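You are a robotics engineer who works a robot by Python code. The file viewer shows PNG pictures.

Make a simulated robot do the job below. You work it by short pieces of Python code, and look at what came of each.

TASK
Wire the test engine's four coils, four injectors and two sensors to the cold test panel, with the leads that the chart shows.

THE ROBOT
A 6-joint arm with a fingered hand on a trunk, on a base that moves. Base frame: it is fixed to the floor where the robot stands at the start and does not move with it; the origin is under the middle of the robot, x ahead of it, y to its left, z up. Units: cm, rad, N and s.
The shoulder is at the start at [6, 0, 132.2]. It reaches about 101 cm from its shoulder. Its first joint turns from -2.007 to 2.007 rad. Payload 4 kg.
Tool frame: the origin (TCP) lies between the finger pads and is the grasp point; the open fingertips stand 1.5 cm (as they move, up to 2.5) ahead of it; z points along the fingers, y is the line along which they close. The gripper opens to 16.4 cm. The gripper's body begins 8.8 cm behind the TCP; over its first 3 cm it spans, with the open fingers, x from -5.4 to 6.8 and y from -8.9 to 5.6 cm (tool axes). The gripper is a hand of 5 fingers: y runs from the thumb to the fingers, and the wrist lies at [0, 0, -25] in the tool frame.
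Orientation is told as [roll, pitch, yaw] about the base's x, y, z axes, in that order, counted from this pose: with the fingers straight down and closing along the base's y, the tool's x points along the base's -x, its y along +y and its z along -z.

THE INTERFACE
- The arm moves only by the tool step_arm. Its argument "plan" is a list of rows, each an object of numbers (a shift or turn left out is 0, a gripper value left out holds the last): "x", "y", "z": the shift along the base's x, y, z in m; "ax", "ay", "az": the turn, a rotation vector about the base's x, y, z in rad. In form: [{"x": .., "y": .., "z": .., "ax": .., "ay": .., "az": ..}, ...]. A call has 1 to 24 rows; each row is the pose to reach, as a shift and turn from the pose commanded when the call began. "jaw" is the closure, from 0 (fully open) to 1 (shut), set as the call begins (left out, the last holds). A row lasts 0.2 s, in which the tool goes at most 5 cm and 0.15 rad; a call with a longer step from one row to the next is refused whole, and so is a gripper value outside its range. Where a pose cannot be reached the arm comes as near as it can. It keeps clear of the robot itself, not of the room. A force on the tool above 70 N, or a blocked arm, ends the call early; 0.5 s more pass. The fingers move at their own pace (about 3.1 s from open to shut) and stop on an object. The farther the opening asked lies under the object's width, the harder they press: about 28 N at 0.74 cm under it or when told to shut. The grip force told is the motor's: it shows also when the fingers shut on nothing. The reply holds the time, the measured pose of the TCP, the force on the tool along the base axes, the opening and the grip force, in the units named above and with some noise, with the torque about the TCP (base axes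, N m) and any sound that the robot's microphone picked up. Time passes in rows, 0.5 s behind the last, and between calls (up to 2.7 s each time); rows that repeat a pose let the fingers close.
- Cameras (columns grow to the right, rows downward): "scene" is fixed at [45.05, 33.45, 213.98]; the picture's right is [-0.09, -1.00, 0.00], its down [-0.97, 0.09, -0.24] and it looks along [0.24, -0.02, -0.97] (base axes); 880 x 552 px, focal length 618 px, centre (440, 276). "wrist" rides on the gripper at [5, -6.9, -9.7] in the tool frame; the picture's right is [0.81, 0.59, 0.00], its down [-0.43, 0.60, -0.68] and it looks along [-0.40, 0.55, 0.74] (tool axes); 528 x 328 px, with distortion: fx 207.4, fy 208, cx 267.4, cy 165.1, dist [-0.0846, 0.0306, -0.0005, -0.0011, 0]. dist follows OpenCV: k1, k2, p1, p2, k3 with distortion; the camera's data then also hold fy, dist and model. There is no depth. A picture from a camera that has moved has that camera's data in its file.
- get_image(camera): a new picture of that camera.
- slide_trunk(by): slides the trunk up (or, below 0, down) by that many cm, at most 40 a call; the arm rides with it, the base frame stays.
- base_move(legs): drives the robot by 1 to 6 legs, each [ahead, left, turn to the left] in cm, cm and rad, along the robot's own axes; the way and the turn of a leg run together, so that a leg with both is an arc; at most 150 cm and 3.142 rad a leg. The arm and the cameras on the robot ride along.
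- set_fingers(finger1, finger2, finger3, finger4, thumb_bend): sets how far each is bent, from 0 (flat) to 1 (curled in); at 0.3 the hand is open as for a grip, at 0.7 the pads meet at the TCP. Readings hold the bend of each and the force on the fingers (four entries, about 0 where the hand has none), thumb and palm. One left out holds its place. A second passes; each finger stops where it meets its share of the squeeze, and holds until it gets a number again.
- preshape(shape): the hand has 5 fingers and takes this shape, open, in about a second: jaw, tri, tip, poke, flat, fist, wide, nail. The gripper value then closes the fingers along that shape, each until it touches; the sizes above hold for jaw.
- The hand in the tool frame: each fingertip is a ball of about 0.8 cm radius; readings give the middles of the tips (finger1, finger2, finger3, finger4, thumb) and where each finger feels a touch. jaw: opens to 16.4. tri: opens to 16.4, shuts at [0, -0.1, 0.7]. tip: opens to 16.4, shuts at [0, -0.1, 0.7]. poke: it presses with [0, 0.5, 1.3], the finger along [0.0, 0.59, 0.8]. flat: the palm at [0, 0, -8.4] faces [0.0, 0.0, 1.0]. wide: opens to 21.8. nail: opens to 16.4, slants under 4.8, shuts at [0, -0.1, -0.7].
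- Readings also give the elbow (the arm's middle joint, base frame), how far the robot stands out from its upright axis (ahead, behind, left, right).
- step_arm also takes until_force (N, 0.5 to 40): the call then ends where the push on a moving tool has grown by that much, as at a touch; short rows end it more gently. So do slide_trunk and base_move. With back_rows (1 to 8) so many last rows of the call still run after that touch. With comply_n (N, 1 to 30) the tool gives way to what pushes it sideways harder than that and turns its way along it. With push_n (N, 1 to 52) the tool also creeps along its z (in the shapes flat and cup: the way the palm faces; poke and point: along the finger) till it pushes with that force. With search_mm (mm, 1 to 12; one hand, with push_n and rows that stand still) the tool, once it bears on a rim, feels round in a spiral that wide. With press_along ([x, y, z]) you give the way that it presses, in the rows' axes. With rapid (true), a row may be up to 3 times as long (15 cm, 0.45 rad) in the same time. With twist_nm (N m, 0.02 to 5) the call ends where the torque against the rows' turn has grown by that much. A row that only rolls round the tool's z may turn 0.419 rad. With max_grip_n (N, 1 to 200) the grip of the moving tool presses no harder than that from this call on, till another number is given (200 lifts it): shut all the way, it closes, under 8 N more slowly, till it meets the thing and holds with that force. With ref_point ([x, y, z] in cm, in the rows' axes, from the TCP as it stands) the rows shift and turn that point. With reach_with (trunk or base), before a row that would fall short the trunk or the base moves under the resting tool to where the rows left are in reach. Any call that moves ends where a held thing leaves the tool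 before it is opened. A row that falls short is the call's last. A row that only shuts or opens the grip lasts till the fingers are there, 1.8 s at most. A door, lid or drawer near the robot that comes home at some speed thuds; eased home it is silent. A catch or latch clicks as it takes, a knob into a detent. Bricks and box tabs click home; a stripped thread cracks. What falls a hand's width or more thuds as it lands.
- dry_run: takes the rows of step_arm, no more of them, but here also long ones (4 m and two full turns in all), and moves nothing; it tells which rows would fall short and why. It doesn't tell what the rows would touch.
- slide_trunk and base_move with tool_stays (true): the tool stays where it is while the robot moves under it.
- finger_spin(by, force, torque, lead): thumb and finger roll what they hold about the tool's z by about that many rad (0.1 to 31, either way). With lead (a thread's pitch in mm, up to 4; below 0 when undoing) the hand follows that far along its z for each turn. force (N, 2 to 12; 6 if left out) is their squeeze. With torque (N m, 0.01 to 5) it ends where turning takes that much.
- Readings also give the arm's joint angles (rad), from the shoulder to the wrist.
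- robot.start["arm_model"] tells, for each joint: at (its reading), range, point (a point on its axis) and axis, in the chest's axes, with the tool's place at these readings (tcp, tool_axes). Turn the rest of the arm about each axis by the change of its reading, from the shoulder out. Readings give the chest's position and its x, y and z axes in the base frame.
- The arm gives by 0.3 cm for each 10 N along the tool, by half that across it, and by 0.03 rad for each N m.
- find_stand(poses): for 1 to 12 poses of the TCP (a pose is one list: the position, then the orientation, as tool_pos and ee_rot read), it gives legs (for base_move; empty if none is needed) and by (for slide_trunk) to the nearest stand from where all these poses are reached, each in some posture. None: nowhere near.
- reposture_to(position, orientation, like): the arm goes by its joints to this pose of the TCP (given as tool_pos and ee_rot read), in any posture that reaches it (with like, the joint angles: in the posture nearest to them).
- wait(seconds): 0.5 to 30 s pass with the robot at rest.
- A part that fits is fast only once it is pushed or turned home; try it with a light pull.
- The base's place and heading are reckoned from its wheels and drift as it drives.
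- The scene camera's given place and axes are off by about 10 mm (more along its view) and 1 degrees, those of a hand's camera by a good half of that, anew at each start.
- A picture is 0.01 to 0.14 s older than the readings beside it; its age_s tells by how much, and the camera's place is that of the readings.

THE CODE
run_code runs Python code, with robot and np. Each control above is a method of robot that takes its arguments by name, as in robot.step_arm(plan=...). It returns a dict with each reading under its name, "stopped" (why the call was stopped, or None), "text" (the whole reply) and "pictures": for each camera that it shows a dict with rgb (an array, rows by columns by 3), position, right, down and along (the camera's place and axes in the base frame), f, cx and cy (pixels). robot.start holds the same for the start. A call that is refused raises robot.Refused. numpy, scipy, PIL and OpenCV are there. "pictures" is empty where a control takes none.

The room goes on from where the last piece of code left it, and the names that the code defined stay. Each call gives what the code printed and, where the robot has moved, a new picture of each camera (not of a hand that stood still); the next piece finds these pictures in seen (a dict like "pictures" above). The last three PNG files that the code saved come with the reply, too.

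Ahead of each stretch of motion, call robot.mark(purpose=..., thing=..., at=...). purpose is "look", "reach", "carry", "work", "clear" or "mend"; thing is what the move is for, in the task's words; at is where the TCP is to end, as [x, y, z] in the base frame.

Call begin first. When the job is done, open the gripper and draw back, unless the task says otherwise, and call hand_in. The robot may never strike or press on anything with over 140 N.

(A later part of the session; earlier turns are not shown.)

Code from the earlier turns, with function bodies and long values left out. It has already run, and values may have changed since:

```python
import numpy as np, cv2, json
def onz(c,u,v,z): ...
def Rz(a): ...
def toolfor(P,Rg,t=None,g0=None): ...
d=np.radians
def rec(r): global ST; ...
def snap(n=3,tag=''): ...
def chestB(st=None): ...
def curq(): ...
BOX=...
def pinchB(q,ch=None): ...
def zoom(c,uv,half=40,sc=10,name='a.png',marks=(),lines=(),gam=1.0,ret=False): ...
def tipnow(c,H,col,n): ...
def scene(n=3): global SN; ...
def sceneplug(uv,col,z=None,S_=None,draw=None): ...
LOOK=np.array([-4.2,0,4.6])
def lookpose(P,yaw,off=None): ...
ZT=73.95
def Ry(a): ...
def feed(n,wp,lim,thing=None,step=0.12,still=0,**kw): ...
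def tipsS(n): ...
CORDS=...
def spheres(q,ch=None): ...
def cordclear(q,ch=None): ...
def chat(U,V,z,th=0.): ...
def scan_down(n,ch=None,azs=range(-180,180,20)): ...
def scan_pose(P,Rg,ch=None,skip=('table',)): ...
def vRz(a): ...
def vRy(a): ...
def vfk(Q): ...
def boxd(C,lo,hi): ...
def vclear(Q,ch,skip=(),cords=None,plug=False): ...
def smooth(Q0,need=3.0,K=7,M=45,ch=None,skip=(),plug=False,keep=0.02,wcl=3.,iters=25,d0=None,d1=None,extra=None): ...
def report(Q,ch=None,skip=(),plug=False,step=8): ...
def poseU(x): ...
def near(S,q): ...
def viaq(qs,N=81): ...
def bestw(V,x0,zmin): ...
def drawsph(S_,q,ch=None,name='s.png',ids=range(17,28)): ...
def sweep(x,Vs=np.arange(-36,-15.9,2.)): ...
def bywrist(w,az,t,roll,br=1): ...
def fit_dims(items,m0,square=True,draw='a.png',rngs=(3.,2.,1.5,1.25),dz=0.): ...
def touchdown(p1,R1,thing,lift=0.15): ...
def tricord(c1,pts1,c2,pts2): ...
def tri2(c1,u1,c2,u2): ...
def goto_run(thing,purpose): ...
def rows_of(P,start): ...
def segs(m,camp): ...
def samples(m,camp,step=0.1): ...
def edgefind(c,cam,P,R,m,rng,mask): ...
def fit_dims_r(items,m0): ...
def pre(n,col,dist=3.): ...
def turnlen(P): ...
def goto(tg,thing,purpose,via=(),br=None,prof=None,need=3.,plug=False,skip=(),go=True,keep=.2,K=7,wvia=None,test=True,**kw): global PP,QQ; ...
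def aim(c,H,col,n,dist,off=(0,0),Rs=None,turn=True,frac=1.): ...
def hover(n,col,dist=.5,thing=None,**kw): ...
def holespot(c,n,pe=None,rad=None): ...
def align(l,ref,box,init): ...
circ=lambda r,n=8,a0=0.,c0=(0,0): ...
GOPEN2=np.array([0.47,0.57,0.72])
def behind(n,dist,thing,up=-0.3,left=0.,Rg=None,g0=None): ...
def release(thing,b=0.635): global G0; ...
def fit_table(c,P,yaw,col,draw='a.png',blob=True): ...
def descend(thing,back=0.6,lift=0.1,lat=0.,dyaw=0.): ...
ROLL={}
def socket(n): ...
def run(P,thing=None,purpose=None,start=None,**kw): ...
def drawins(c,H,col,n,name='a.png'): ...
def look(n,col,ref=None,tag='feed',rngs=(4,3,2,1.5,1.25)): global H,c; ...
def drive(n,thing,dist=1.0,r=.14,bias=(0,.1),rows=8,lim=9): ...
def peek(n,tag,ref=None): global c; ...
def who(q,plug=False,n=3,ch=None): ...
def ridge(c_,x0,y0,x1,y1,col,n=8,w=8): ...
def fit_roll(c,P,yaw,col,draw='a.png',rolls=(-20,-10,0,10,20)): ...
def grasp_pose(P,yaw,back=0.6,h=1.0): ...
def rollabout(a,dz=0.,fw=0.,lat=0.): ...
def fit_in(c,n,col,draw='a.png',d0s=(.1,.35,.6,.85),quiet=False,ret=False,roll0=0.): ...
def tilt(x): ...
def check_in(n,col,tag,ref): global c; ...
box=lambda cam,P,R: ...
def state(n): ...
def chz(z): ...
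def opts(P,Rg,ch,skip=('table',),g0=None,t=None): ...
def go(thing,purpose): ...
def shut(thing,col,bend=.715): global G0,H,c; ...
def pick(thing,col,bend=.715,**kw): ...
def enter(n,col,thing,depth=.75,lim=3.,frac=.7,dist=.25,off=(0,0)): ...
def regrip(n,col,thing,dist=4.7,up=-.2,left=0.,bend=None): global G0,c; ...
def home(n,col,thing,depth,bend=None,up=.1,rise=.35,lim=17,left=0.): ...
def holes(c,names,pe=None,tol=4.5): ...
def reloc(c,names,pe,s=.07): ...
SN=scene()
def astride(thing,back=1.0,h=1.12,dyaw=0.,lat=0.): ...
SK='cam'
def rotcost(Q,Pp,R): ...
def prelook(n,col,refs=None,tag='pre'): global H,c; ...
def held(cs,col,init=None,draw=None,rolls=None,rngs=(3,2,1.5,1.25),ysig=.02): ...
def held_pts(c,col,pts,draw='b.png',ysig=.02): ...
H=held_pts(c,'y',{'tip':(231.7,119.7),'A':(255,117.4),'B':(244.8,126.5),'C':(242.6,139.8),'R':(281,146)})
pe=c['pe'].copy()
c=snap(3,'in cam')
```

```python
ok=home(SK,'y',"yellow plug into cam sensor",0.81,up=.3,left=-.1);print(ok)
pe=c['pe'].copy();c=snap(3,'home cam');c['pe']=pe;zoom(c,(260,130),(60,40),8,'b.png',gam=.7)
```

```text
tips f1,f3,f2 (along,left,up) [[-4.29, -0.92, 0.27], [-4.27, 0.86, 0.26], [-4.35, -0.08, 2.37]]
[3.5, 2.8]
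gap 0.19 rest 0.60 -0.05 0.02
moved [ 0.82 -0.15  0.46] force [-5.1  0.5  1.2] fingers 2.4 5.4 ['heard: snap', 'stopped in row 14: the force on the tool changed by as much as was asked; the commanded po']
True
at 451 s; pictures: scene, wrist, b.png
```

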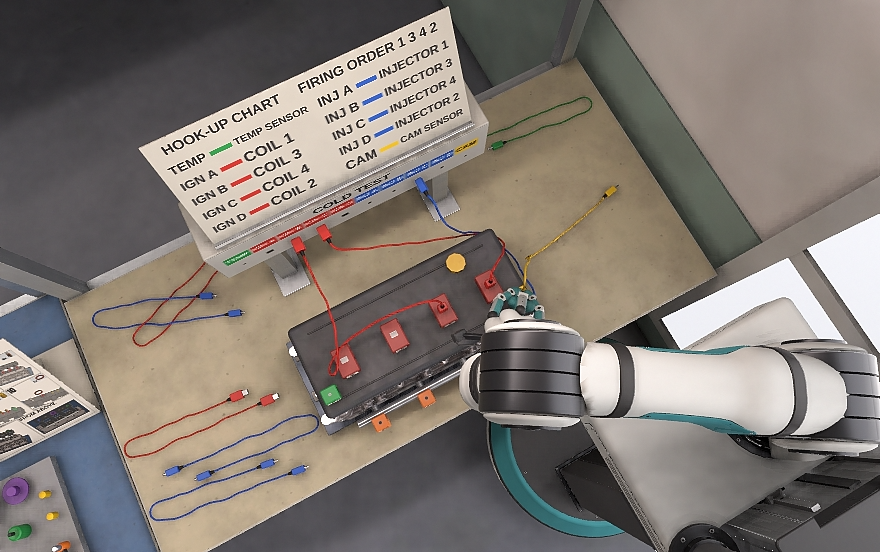

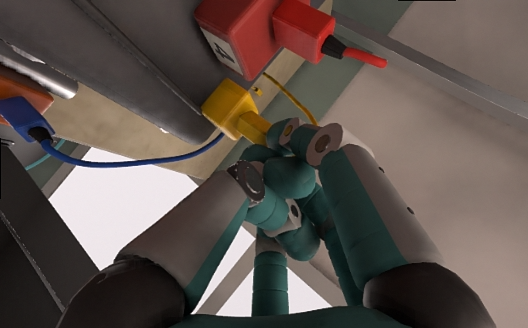

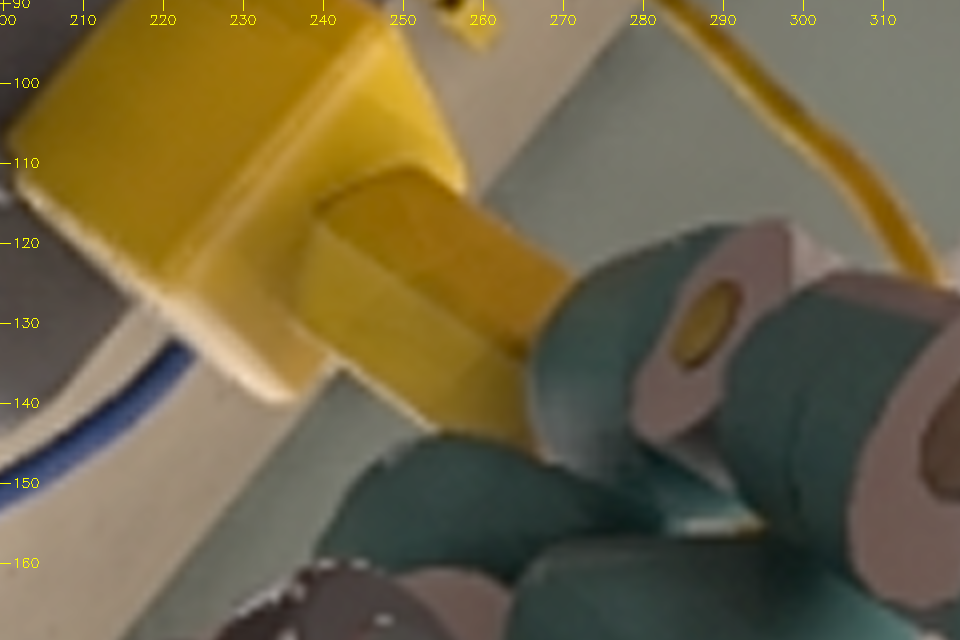

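```python
release("yellow plug in cam sensor",.635)
scene(4);P,yw=sceneplug((610,191),'y',draw='a.png')
print({k:np.array(v).round(0).tolist() for k,v in CORDS.items()});print(BOX if not isinstance(BOX,dict) else {k:np.array(v).round(1).tolist() for k,v in BOX.items()})
for z in (145,140,135):
    print(z,opts(*lookpose(P,yw),chz(z),g0=GOPEN2),opts(np.r_[P[:2],ZT+1.1],Rz(yw),chz(z),g0=GOPEN2))
print(curq().round(2),chestB()[0].round(1),LOOK)
```

```text
fingers [0.0, 0.0, 0.0, 0.1, 0.1, 0.0] []
scene plug [ 84.44 -49.31  74.75] yaw -74
{'R1': [[74.0, -8.0, 96.0], [74.0, -8.0, 102.0], [76.0, -10.0, 103.0], [80.0, -16.0, 94.0], [84.0, -16.0, 89.0], [86.0, -13.0, 90.0], [87.0, -8.0, 92.0], [88.0, -3.0, 94.0], [90.0, 11.0, 101.0], [92.0, 16.0, 104.0], [94.0, 16.0, 105.0]], 'B4': [[61.0, -8.0, 85.0], [61.0, -8.0, 91.0], [63.0, -12.0, 92.0], [67.0, -17.0, 90.0], [76.0, -17.0, 89.0], [85.0, -16.0, 89.0], [87.0, -13.0, 91.0], [88.0, -7.0, 99.0], [90.0, -5.0, 104.0], [92.0, -4.0, 105.0], [98.0, -4.0, 105.0]], 'C3': [[74.0, 3.0, 96.0], [74.0, 3.0, 102.0], [75.0, 5.0, 103.0], [77.0, 12.0, 99.0], [76.0, 22.0, 97.0], [72.0, 26.0, 99.0], [76.0, 25.0, 99.0], [82.0, 22.0, 100.0], [89.0, 22.0, 104.0], [98.0, 22.0, 105.0]]}
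{'table': [[55.0, -60.0, 68.0], [120.0, 78.0, 74.0]], 'engine': [[65.8, -15.5, 70.0], [85.5, 32.3, 93.9]], 'plate': [[64.0, -18.9, 70.0], [87.2, 36.3, 75.8]], 'panel': [[97.5, -18.9, 101.2], [108.0, 36.2, 114.0]], 'legR': [[101.5, -13.6, 70.0], [107.0, -9.4, 101.0]], 'legL': [[101.5, 26.7, 70.0], [107.0, 30.9, 101.0]], 'wall': [[-100, -80, 0], [200, -65, 250]], 'postR': [[118, -62, 70], [126, -54, 200]], 'postL': [[118, 71, 70], [126, 80, 200]], 'oil': [[79.3, -6.6, 92.0], [83.8, -2.1, 95.4]], 'cam': [[68.0, -14.1, 93.1], [71.2, -10.9, 96.1]], 'temp': [[67.9, 27.8, 93.1], [71.1, 31.0, 96.1]], 'rail': [[61.5, -11.5, 79.0], [66.0, 28.0, 83.0]], 'poster': [[90, 79, 70], [115, 130, 115]], 'coil1': [[71.0, 22.3, 93.4], [77.2, 25.9, 96.4]], 'inj1': [[59.3, 22.5, 79.2], [62.5, 25.7, 85.2]], 'coil2': [[71.0, 11.6, 93.4], [77.2, 15.2, 96.4]], 'inj2': [[59.3, 11.8, 79.2], [62.5, 15.0, 85.2]], 'coil3': [[71.0, 1.0, 93.4], [77.2, 4.6, 96.4]], 'inj3': [[59.3, 1.2, 79.2], [62.5, 4.4, 85.2]], 'coil4': [[71.0, -9.7, 93.4], [77.2, -6.1, 96.4]], 'inj4': [[59.3, -9.5, 79.2], [62.5, -6.3, 85.2]], 'chart0': [[99.0, -17.0, 113.7], [101.5, 34.0, 116.2]], 'chart1': [[100.2, -17.0, 116.2], [102.7, 34.0, 118.6]], 'chart2': [[101.4, -17.0, 118.6], [103.9, 34.0, 121.1]], 'chart3': [[102.7, -17.0, 121.0], [105.2, 34.0, 123.6]], 'chart4': [[103.9, -17.0, 123.5], [106.4, 34.0, 126.0]], 'chart5': [[105.1, -17.0, 126.0], [107.6, 34.0, 128.4]], 'chart6': [[106.3, -17.0, 128.4], [108.8, 34.0, 130.9]], 'chart7': [[107.5, -17.0, 130.8], [110.0, 34.0, 133.4]], 'footR': [[97.5, -15.0, 70.0], [111.8, -7.7, 74.6]], 'footL': [[97.5, 25.2, 70.0], [111.8, 32.4, 74.6]], 'clampR': [[80.3, -18.3, 70.0], [83.6, -15.0, 77.8]], 'clampR2': [[67.5, -18.3, 70.0], [71.0, -15.0, 77.8]]}
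145 [([0.14, 1.59, 1.48, -1.88, 0.62, 0.51], 0.8, 11.2), ([0.14, 1.59, 1.48, 1.26, -0.62, -2.63], 0.37, 11.2)] [([0.22, 1.73, 1.26, -1.87, 0.59, 0.4], 0.83, 14.0), ([0.22, 1.73, 1.26, 1.27, -0.59, -2.74], 0.26, 14.0)]
140 [([0.14, 1.44, 1.63, -1.89, 0.62, 0.52], 0.79, 11.2), ([0.14, 1.44, 1.63, 1.26, -0.62, -2.62], 0.38, 11.2)] [([0.22, 1.58, 1.44, -1.91, 0.6, 0.44], 0.82, 14.0), ([0.22, 1.58, 1.44, 1.23, -0.6, -2.7], 0.3, 14.0)]
135 [([0.14, 1.3, 1.76, -1.87, 0.62, 0.51], 0.8, 11.2), ([0.14, 1.3, 1.76, 1.27, -0.62, -2.63], 0.37, 11.2)] [([0.23, 1.44, 1.59, -1.92, 0.6, 0.45], 0.82, 14.0), ([0.23, 1.44, 1.59, 1.23, -0.6, -2.69], 0.31, 14.0)]
[-1.01  1.18  2.08  1.73 -0.9   0.76] [ 31.4 -25.7 145.1] [-4.2  0.   4.6]
at 452 s; pictures: scene, wrist, a.png
```

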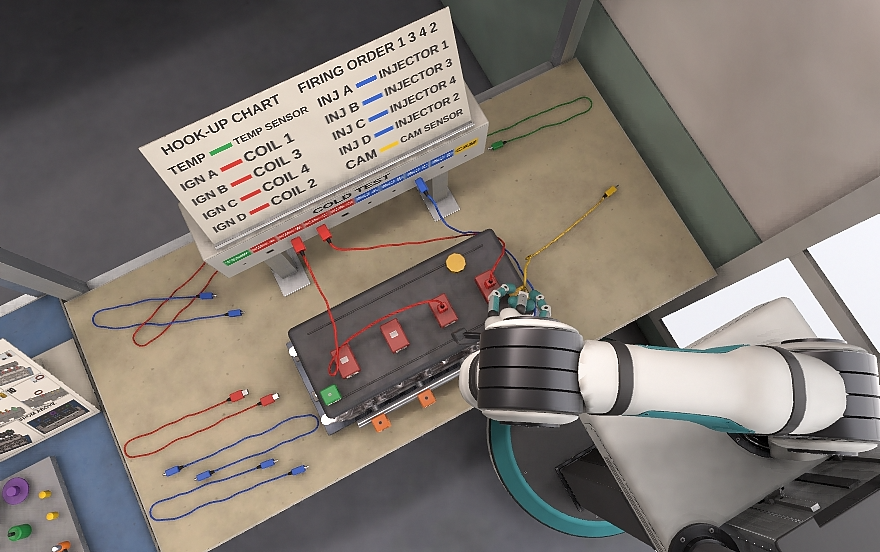

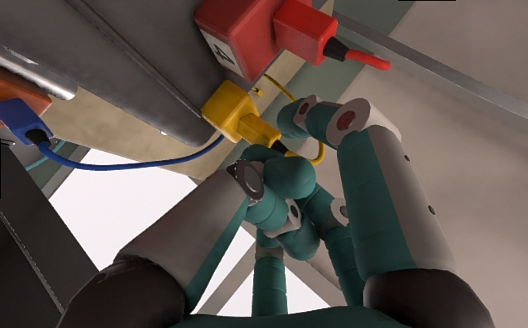

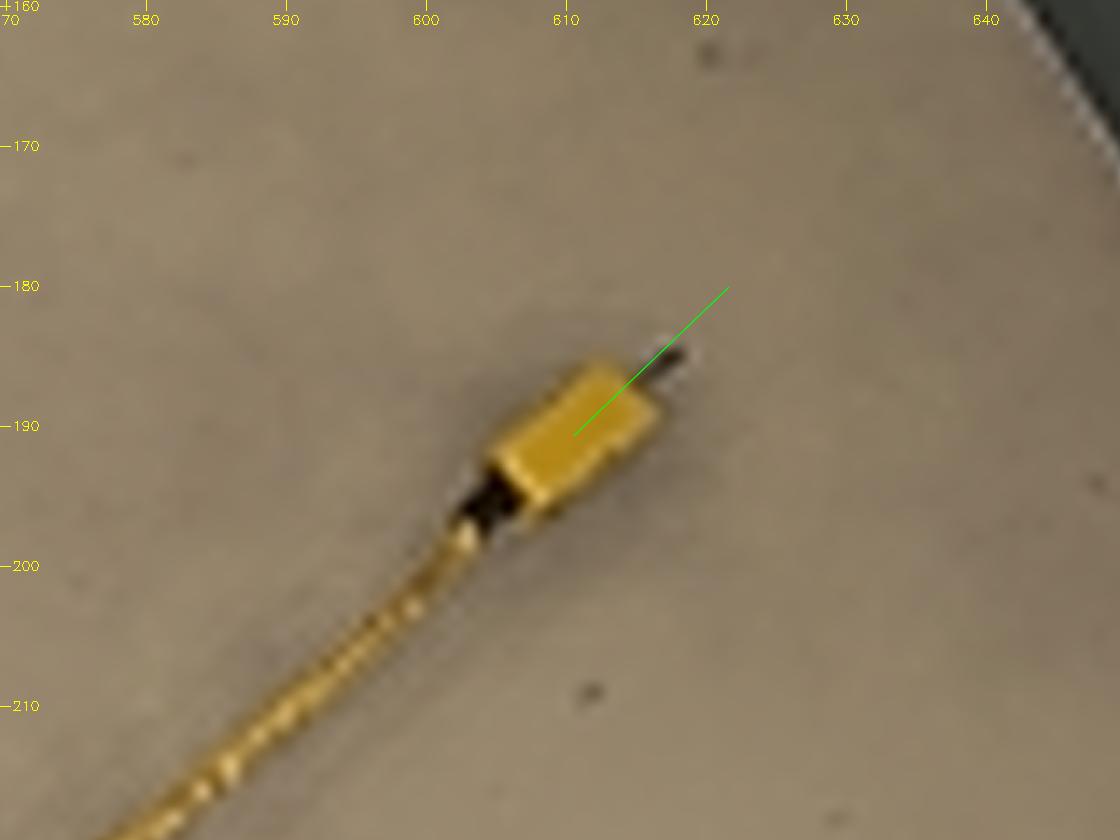

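```python
print(onz(SN,530,256,ZT+.2).round(1),onz(SN,565,228,ZT+.2).round(1))
CORDS['Y']=np.array([[69.55,-12.47,96],[69.55,-12.47,101],[71,-14,102.5],[73,-17,97],[76,-23,80],[77,-27,74.5]])
PLUG,PYAW=P,d(-77);WHAT="yellow lead's second plug"
S_,Rs=socket('cam');p0=pinchB(curq());print(p0.round(1),Rs.round(2))
tg=toolfor(*lookpose(PLUG,PYAW))
for br in(0,1):
    goto(tg,WHAT,"reach",via=[p0+Rs@[-2.5,0,3.5],p0+Rs@[-7,0,8]+[0,-3,0],[72,-35,104]],br=br,test=False,prof=[(.15,.02)])
for roll in(-30,-20,0,20,30):
    ROLL['pCAM']=roll;S_,Rs=socket('pCAM');print(roll,opts(S_-Rs[:,0]*3,Rs,chestB(),skip=('panel',)))
```

```text
[ 79.3 -23.9  74.2] [ 81.5 -34.8  74.2]
[ 69.3 -12.   99.6] [[ 0.   -0.71 -0.71]
 [ 0.   -0.71  0.71]
 [-1.    0.    0.  ]]
min clear 0.84 at 0 (sphere 11), margin 0.14, min|j6| 0.02, rows 26
[69, -12, 100]:0.8 [65, -10, 103]:2.5 [66, -9, 107]:3.7 [73, -14, 106]:2.7 [77, -26, 102]:3.7 [74, -35, 101]:10.6 [76, -42, 97]:12.6 [83, -42, 92]:11.3 [83, -45, 80]:4.6
[-1.01  1.18  2.08  1.73 -0.9   0.76] -> [ 0.13  1.6   1.44 -1.78  0.62  0.46] turn [3.03, 2.74]
min clear 0.84 at 0 (sphere 11), margin 0.15, min|j6| 0.62, rows 22
[69, -12, 100]:0.8 [66, -10, 103]:2.4 [65, -11, 106]:4.2 [67, -18, 106]:4.0 [70, -27, 105]:4.6 [73, -35, 103]:10.2 [76, -40, 98]:14.0 [80, -43, 90]:9.6 [83, -45, 80]:4.6
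[-1.01  1.18  2.08  1.73 -0.9   0.76] -> [ 0.13  1.6   1.44  1.37 -0.62 -2.68] turn [2.77, 2.74]
-30 [([-0.45, 1.01, 1.83, -1.78, 0.7, -0.55], 0.72, 2.5), ([-0.45, 1.01, 1.83, 1.36, -0.7, 2.6], 0.41, 2.5)]
-20 [([-0.39, 0.95, 1.9, -1.99, 0.56, -0.31], 0.66, 3.1), ([-0.39, 0.95, 1.9, 1.15, -0.56, 2.83], 0.18, 3.1)]
0 [([-0.24, 0.89, 1.99, -2.75, 0.41, 0.47], 0.11, 4.4), ([-0.24, 0.89, 1.99, 0.39, -0.41, -2.67], 0.33, 4.4)]
20 [([-0.07, 0.92, 2.01, 2.69, 0.53, 1.31], 0.17, 4.2), ([-0.07, 0.92, 2.01, -0.45, -0.53, -1.83], 0.55, 4.2)]
30 [([0.0, 0.96, 2.0, 2.44, 0.66, 1.56], 0.42, 4.3), ([0.0, 0.96, 2.0, -0.7, -0.66, -1.58], 0.57, 4.3)]
at 452 s; pictures: none, as the robot has not moved
```

```python
r=go(WHAT,"reach")
c=snap(3,'look '+WHAT);PLUG,PYAW=fit_table(c,PLUG,PYAW,'y');print(curq().round(2))
```

```text
at [ 0.12  1.59  1.45  1.37 -0.63 -2.67] off [-0.02 -0.04  0.06] fingers 0.0 0.0 []
flat fit [ 84.43 -49.12  74.59] yaw -77.5 n 60 med 0.11
table fit [ 84.36 -49.03] yaw -77.9 n 98 med 0.15
[ 0.12  1.59  1.45  1.37 -0.63 -2.67]
at 457 s; pictures: scene, wrist, a.png
```

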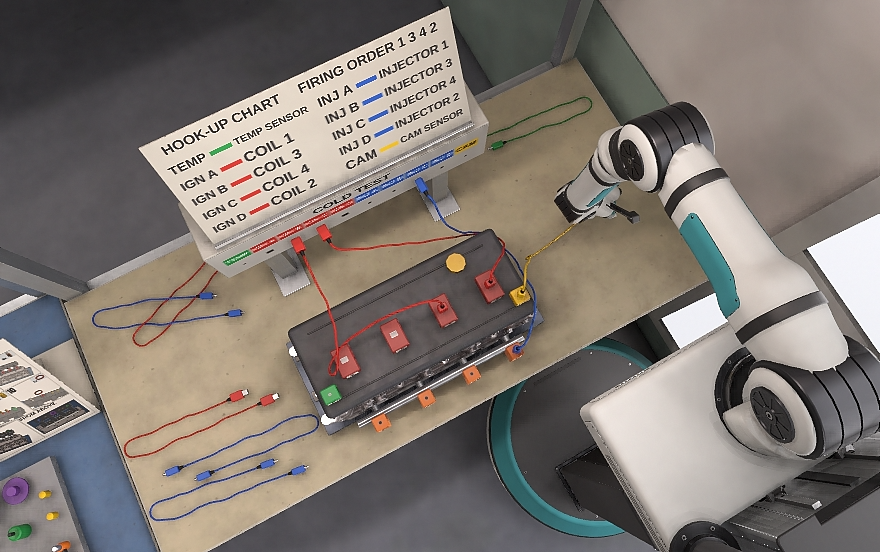

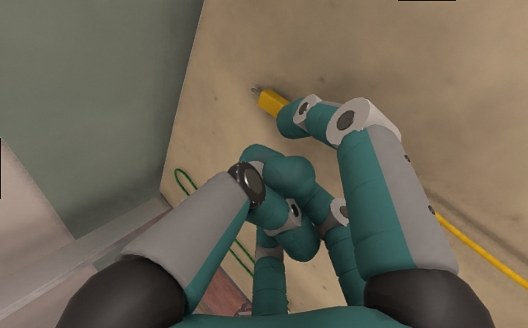

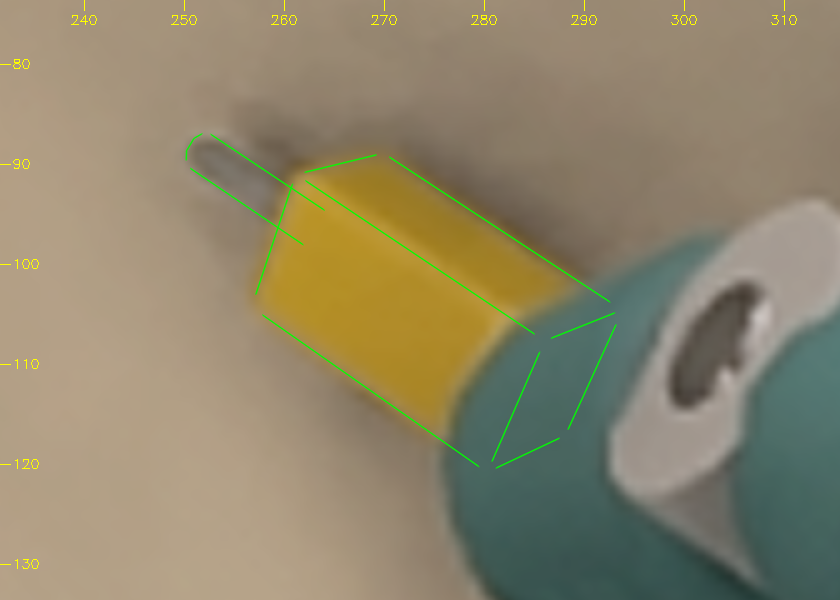

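```python
pick(WHAT,'y',back=1.0,h=1.1)
H=held(c,'y',H,draw='b.png')
```

```text
tips f1,f3 (fwd,left,above table) [[-0.75, -2.23, 1.04], [-0.88, 1.95, 1.05]]
bend [0.66, 0.66] fingers [5.7, 0.0, 5.2, 0.0]
tips f1,f3 (fwd,left,above table) [[-0.56, -1.49, 1.26], [-0.52, 1.04, 1.21]]
held: centre [ 0.77  0.02 -0.28] roll,pitch,yaw [0.8 1.  0.9] sd [2.3 1.6 1.3] tip [ 3.57  0.06 -0.33] score 30
held: centre [ 0.88  0.2  -0.52] roll,pitch,yaw [0.6 0.9 0.3] tip [ 3.68  0.22 -0.57] score 29
at 459 s; pictures: scene, wrist, a.png, b.png
```

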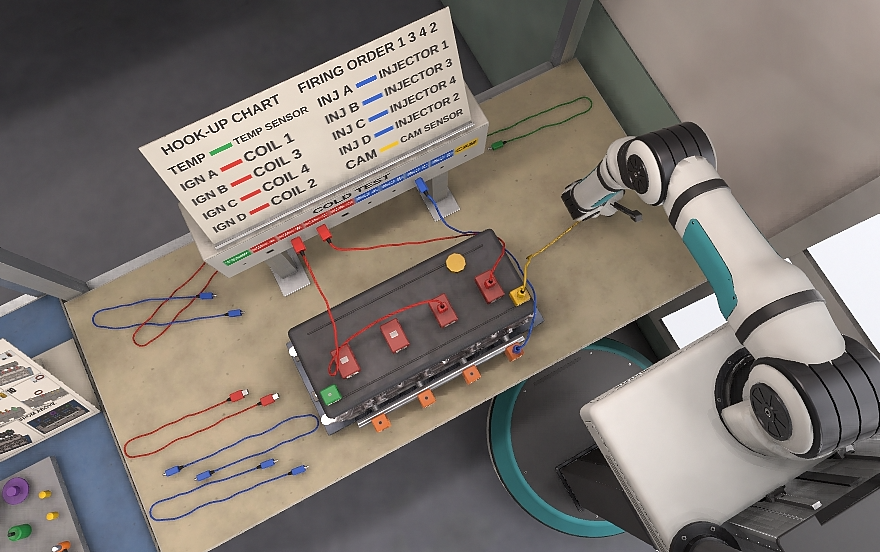

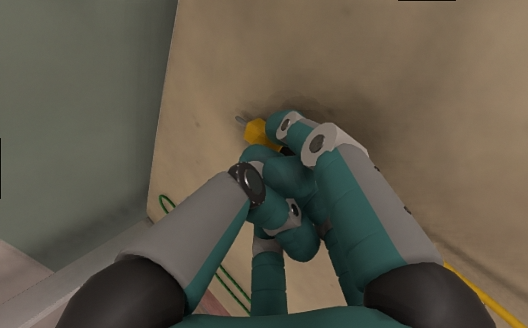

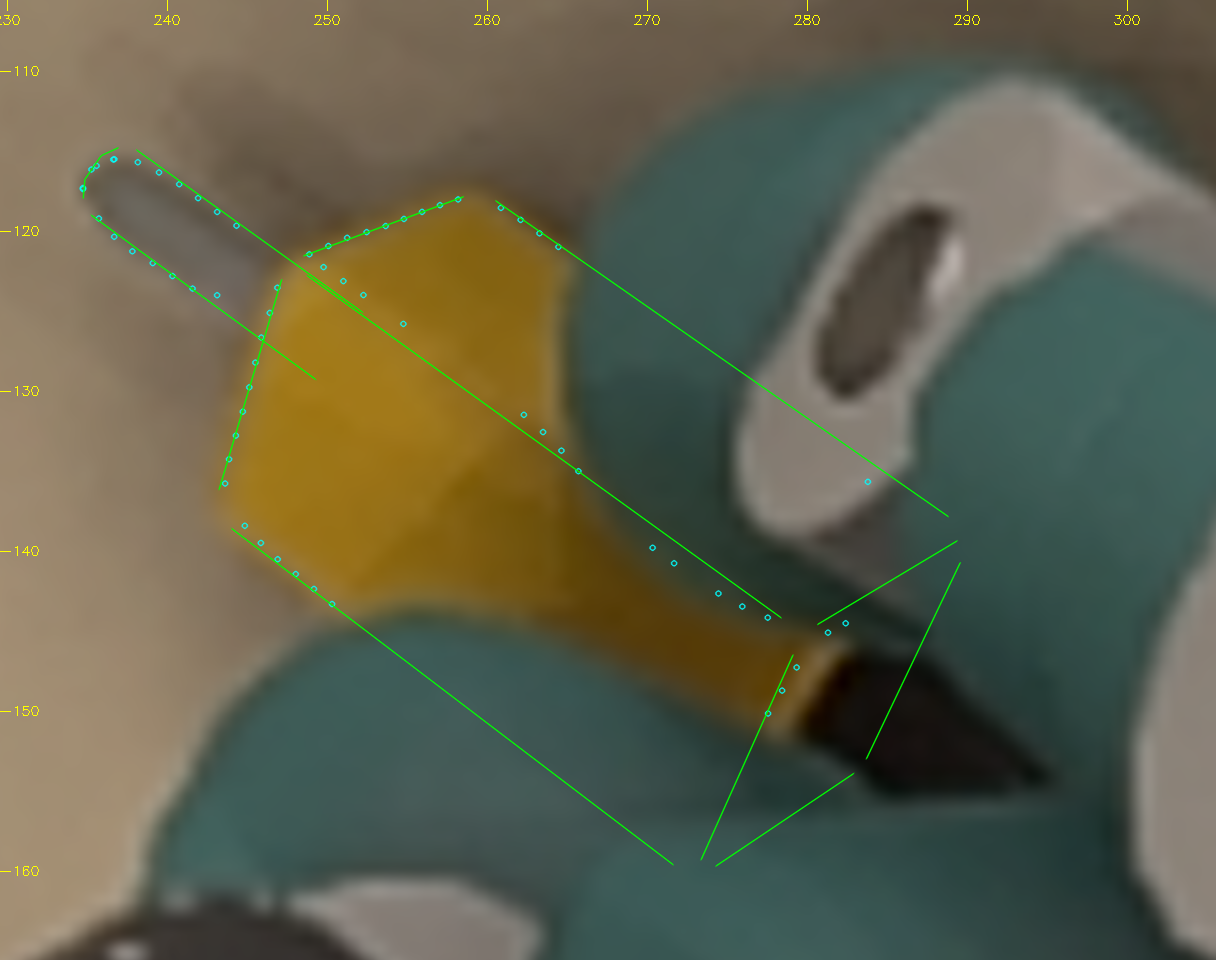

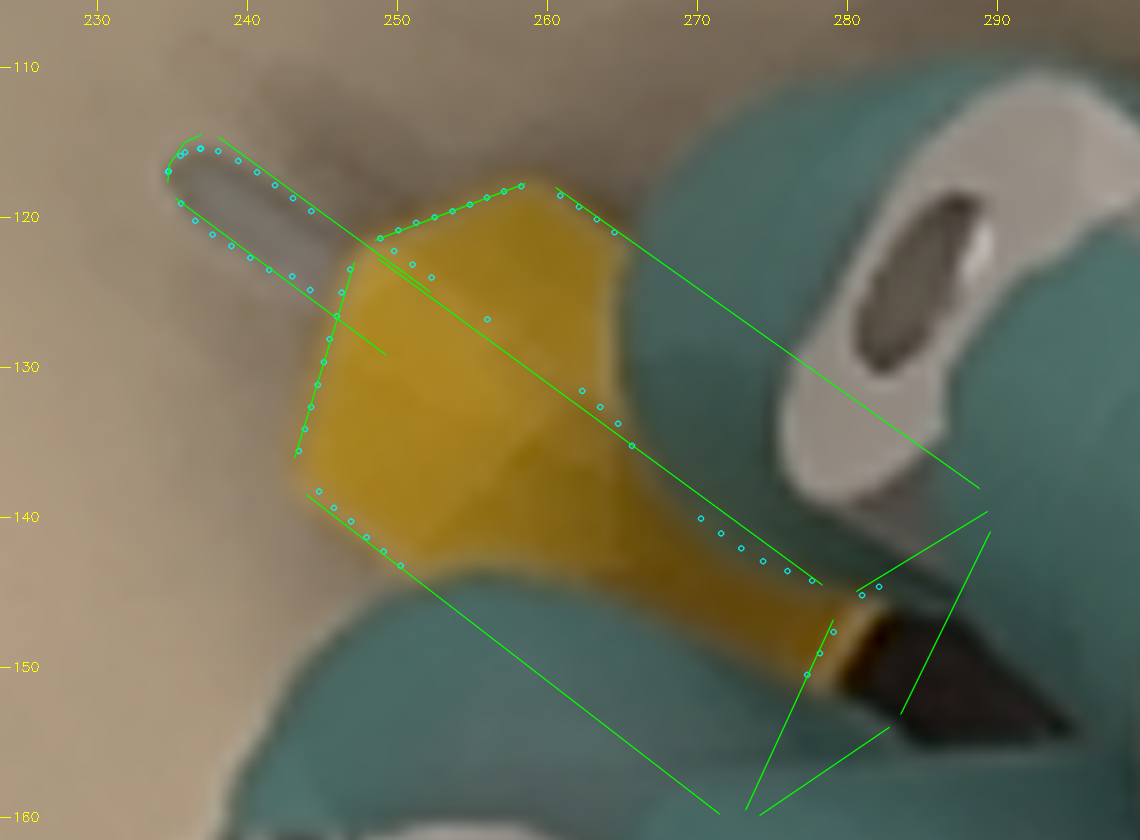

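```python
SK='pCAM';ROLL[SK]=10;del CORDS['Y']
p0=pinchB(curq());tg=pre(SK,'y',3.)
goto(tg,WHAT,"carry",via=[p0+[0,0.5,5],[83,-38,96],[86,-22,105]],br=1,plug=True,test=False,prof=[(.1,0.01)])
```

```text
min clear 0.27 at 0 (sphere 4), margin 0.23, min|j6| 0.52, rows 13
[84, -48, 75]:0.3 [84, -48, 80]:2.7 [84, -46, 86]:8.1 [83, -42, 92]:14.0 [83, -37, 97]:13.5 [84, -31, 101]:11.5 [85, -25, 104]:9.2 [87, -20, 105]:5.6 [91, -15, 106]:3.8
[ 0.19  1.73  1.26  1.4  -0.6  -2.77] -> [-0.17  0.85  2.15 -0.05 -0.52 -2.22] turn [1.37, 1.37]
at 459 s; pictures: none, as the robot has not moved
```

```python
r=go("yellow plug to panel CAM","carry")
prelook(SK,'y',refs=['pCAM','pINJD'])
```

```text
at [-0.17  0.85  2.15 -0.04 -0.53 -2.22] off [ 0.05 -0.03 -0.1 ] fingers 5.2 5.1 []
held: centre [ 0.98  0.2  -0.56] roll,pitch,yaw [-2.  -1.6  0.4] tip [ 3.78  0.22 -0.48] score 33
pCAM [208.9  99.7] pred [208.3  97.9] area 17 
pINJD [208.7 145.9] pred [208.4 144.7] area 17 
pose error [ 0.07 -0.12 -0.  ] [-0.03 -0.    0.02] res [-0.1 -0.   0.1  0. ]
tip in socket frame (along,left,up) [-2.79 -0.13 -0.05] roll,pitch,yaw [-2.  -1.8  0.3]
at 463 s; pictures: scene, wrist, b.png, a.png
```

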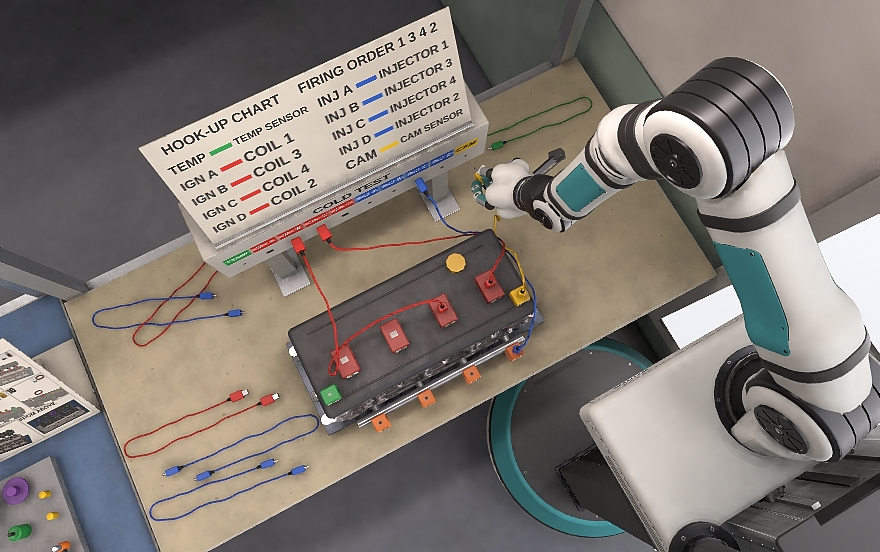

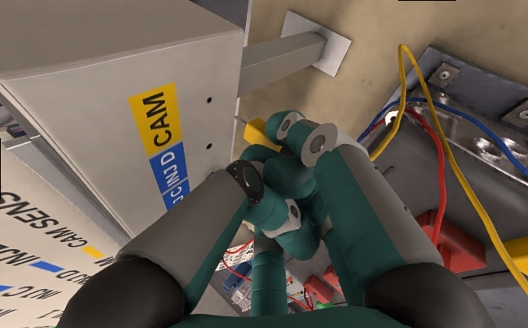

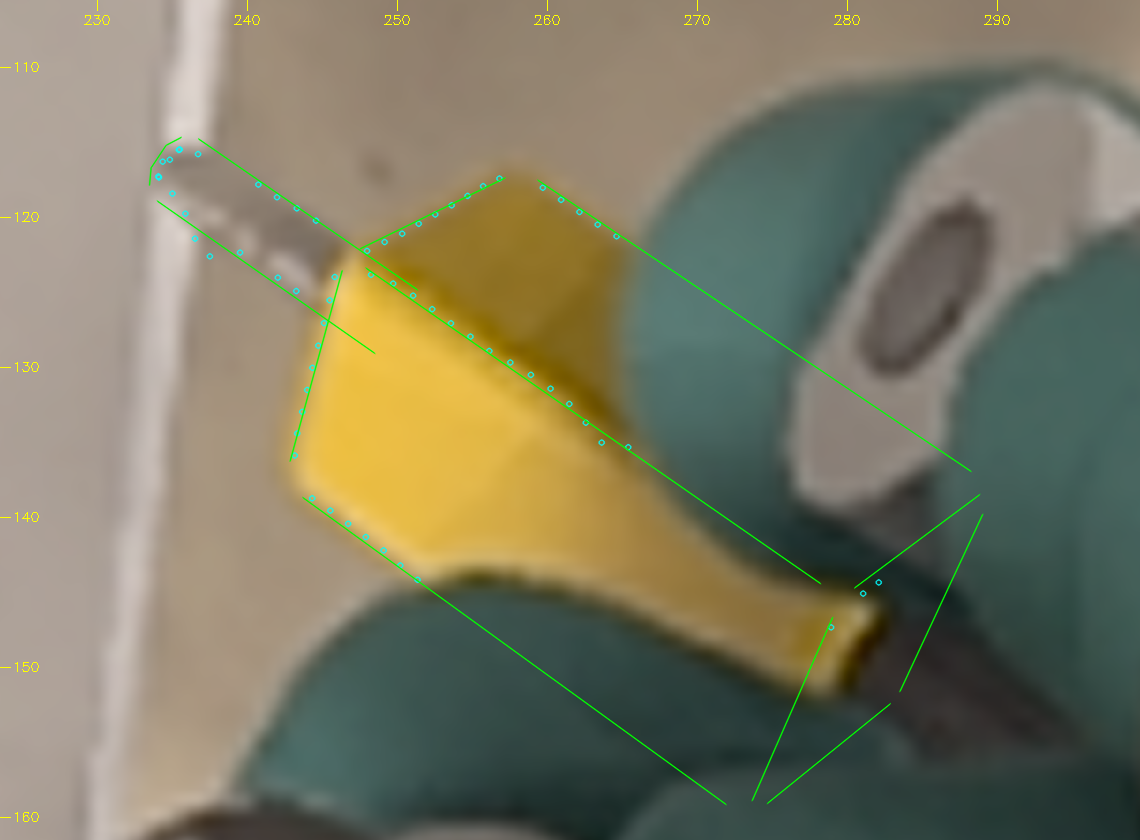

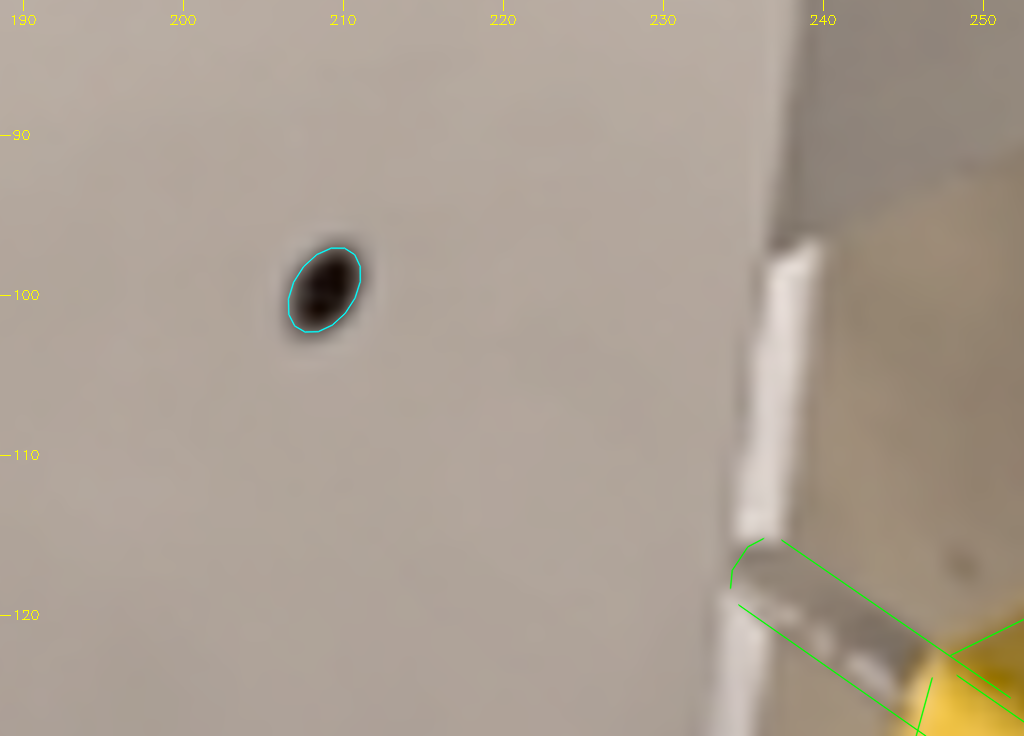

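```python
def hov(n,col,thing,refs=None,dist=.5):
    global c
    hover(n,col,dist=dist,thing=thing);pe=c['pe'].copy();c=snap(4,'hover '+n);reloc(c,refs or [n],pe);tipnow(c,H,col,n);drawins(c,H,col,n);print('fingers',ST['finger forces'][:4])
def now(n,col):
    global c
    pe=c['pe'].copy();c=snap(3,'in '+n);c['pe']=pe;tipnow(c,H,col,n);drawins(c,H,col,n)
TH_="yellow plug into panel CAM"
hov(SK,'y',TH_,['pCAM','pINJD'])
```

```text
pCAM [232.8 113.3] pred [234.  113.3] area 13 
pINJD [228.  158.8] pred [229.1 158.7] area 13 
tip in socket frame (along,left,up) [-0.35  0.07  0.08] roll,pitch,yaw [-1.9 -0.   0. ]
fingers [5.2, 0.0, 5.1, 0.0]
at 464 s; pictures: scene, wrist, a.png
```

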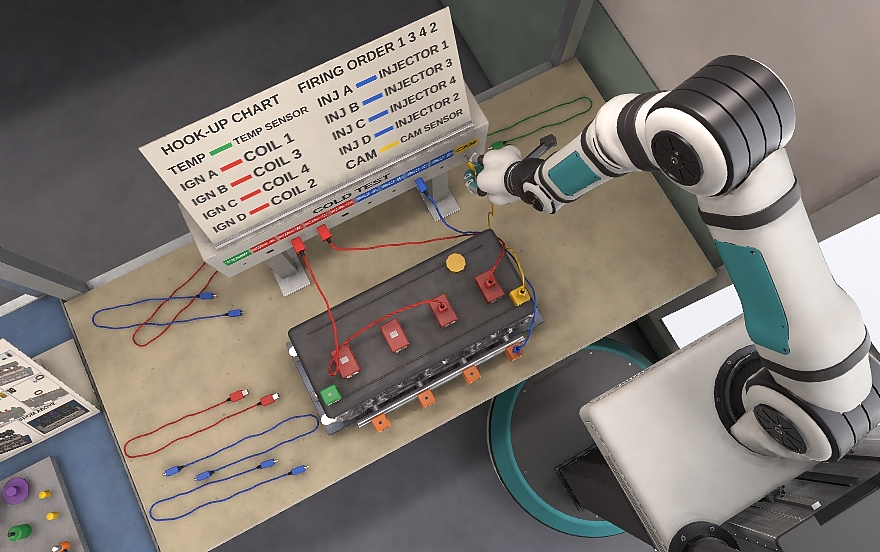

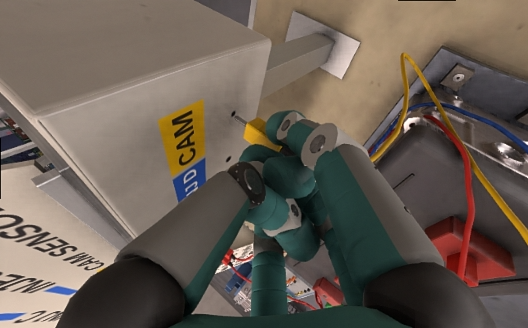

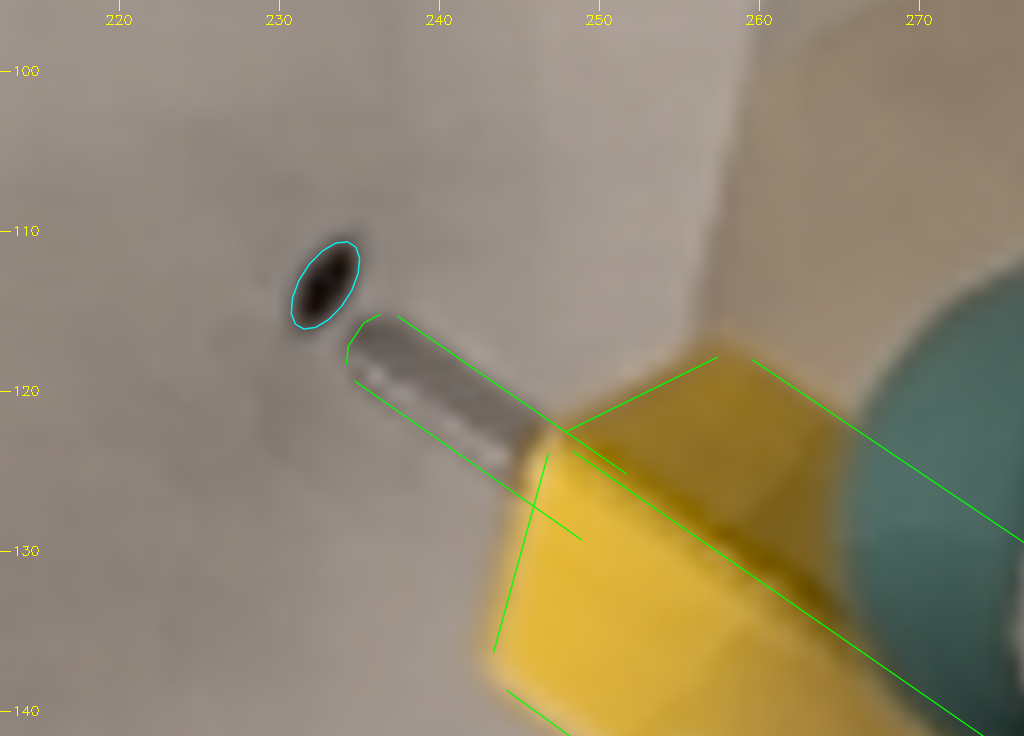

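```python
enter(SK,'y',TH_,depth=1.2,lim=4.,dist=.2);now(SK,'y')
```

```text
to target [ 0.86 -0.03 -0.24] force [-2.  -0.3  0.1] fingers [5.7, 5.7] stopped in row 12: the force on the tool
tip in socket frame (along,left,up) [ 0.67 -0.05 -0.24] roll,pitch,yaw [-2.   0.3  0.1]
at 467 s; pictures: scene, wrist, a.png
```

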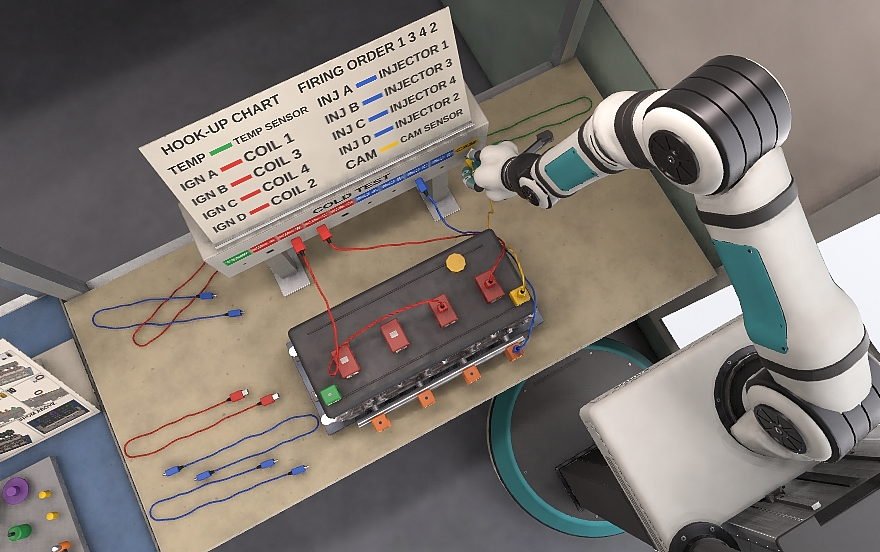

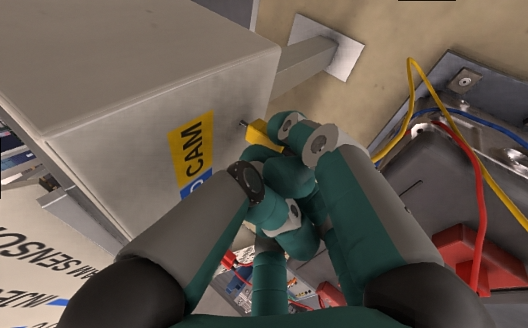

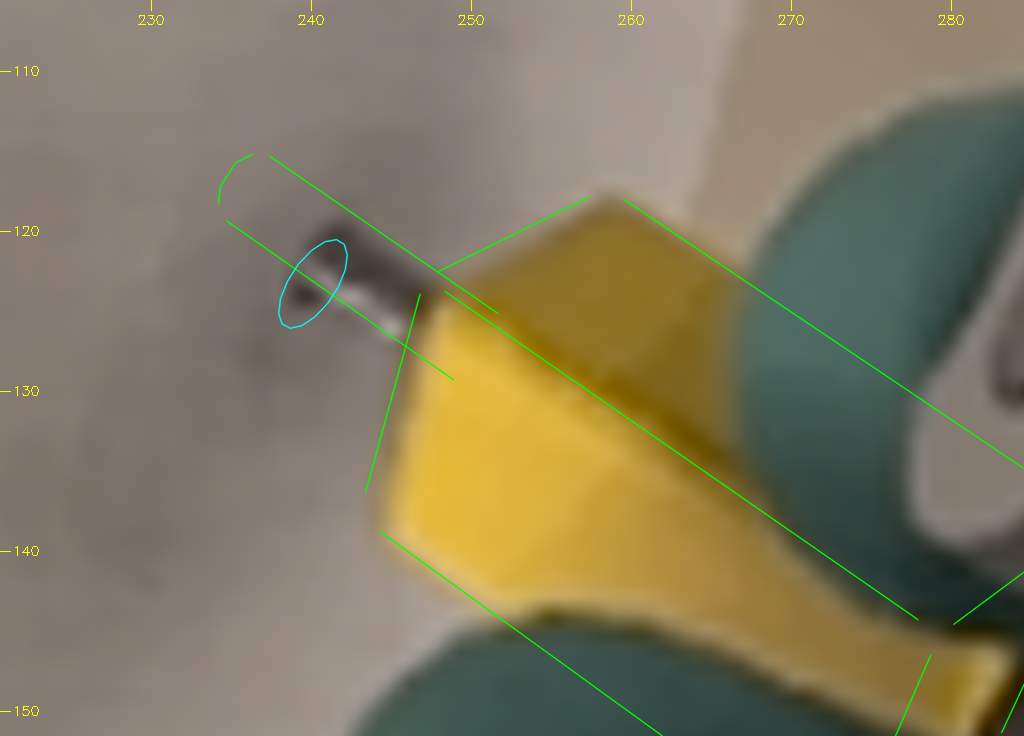

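```python
r=feed(SK,[(.1,0.03,.22),(.75,0.03,.3)],4.5,TH_);now(SK,'y')
```

```text
moved [0.53 0.06 0.3 ] force [-5.8  0.8  0.3] fingers 6.2 6.8 []
tip in socket frame (along,left,up) [1.15 0.02 0.04] roll,pitch,yaw [-2.   0.4  0. ]
at 469 s; pictures: scene, wrist, a.png
```

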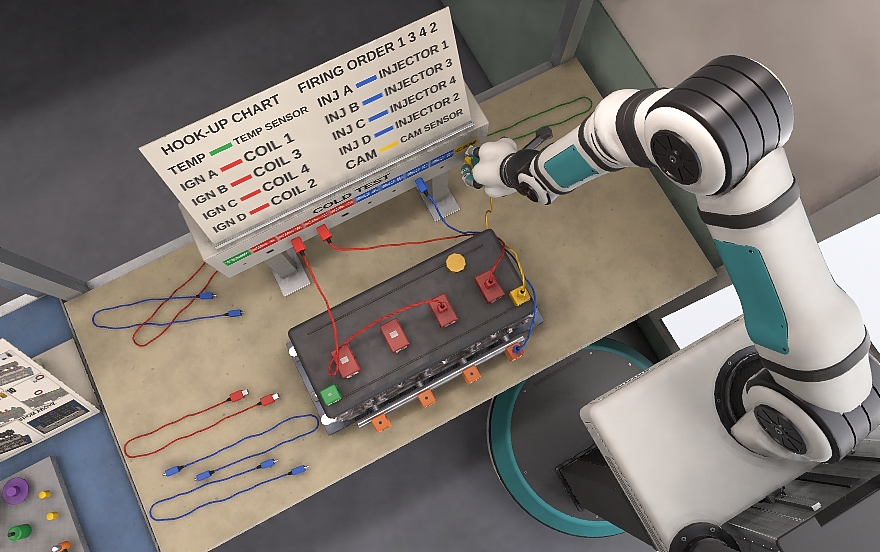

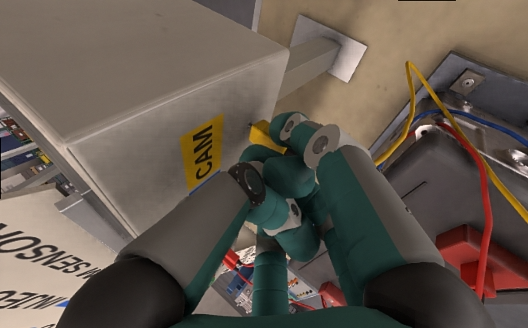

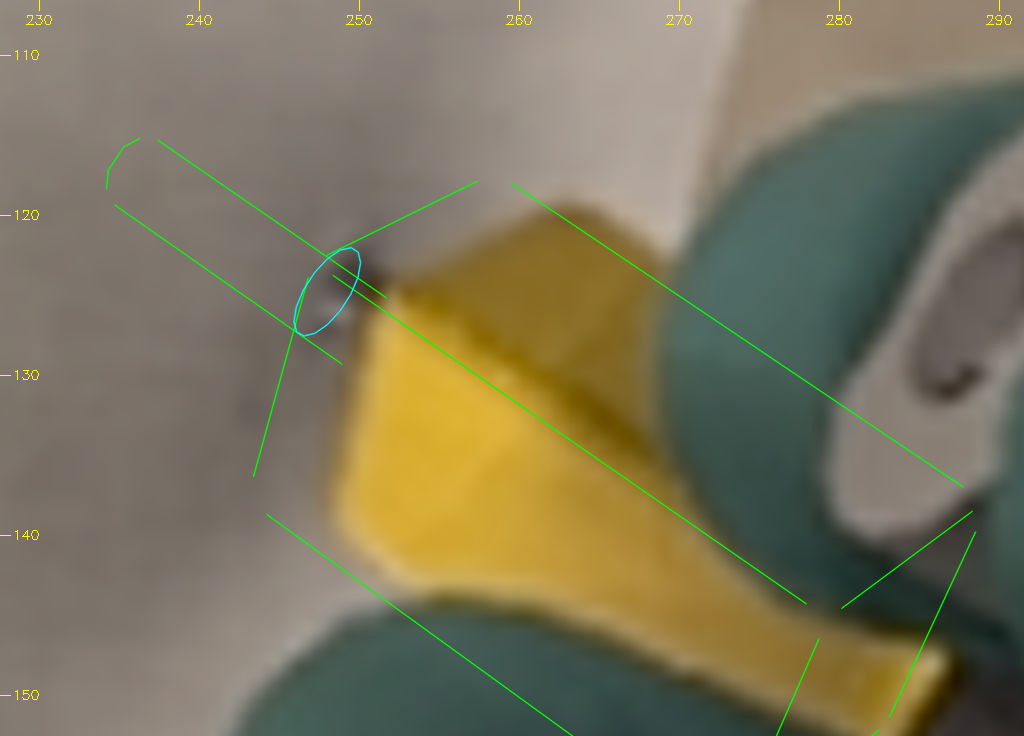

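```python
q=regrip(SK,'y',TH_,dist=4.75,up=-.02,left=-.1)
x=fit_in(c,SK,'y',d0s=(.5,.75,1.0))
```

```text
tips f1,f3,f2 (along,left,up) [[-4.65, -2.13, 0.11], [-4.8, 2.14, 0.15], [-4.38, 0.06, 2.42]]
behind pCAM depth 0.90 roll,pitch,yaw [-3.7 -4.5 -1.2] off [-0.02 -0.03] pinch on plug [-2.78 -0.16  0.52] score 69
at 472 s; pictures: scene, wrist, a.png
```

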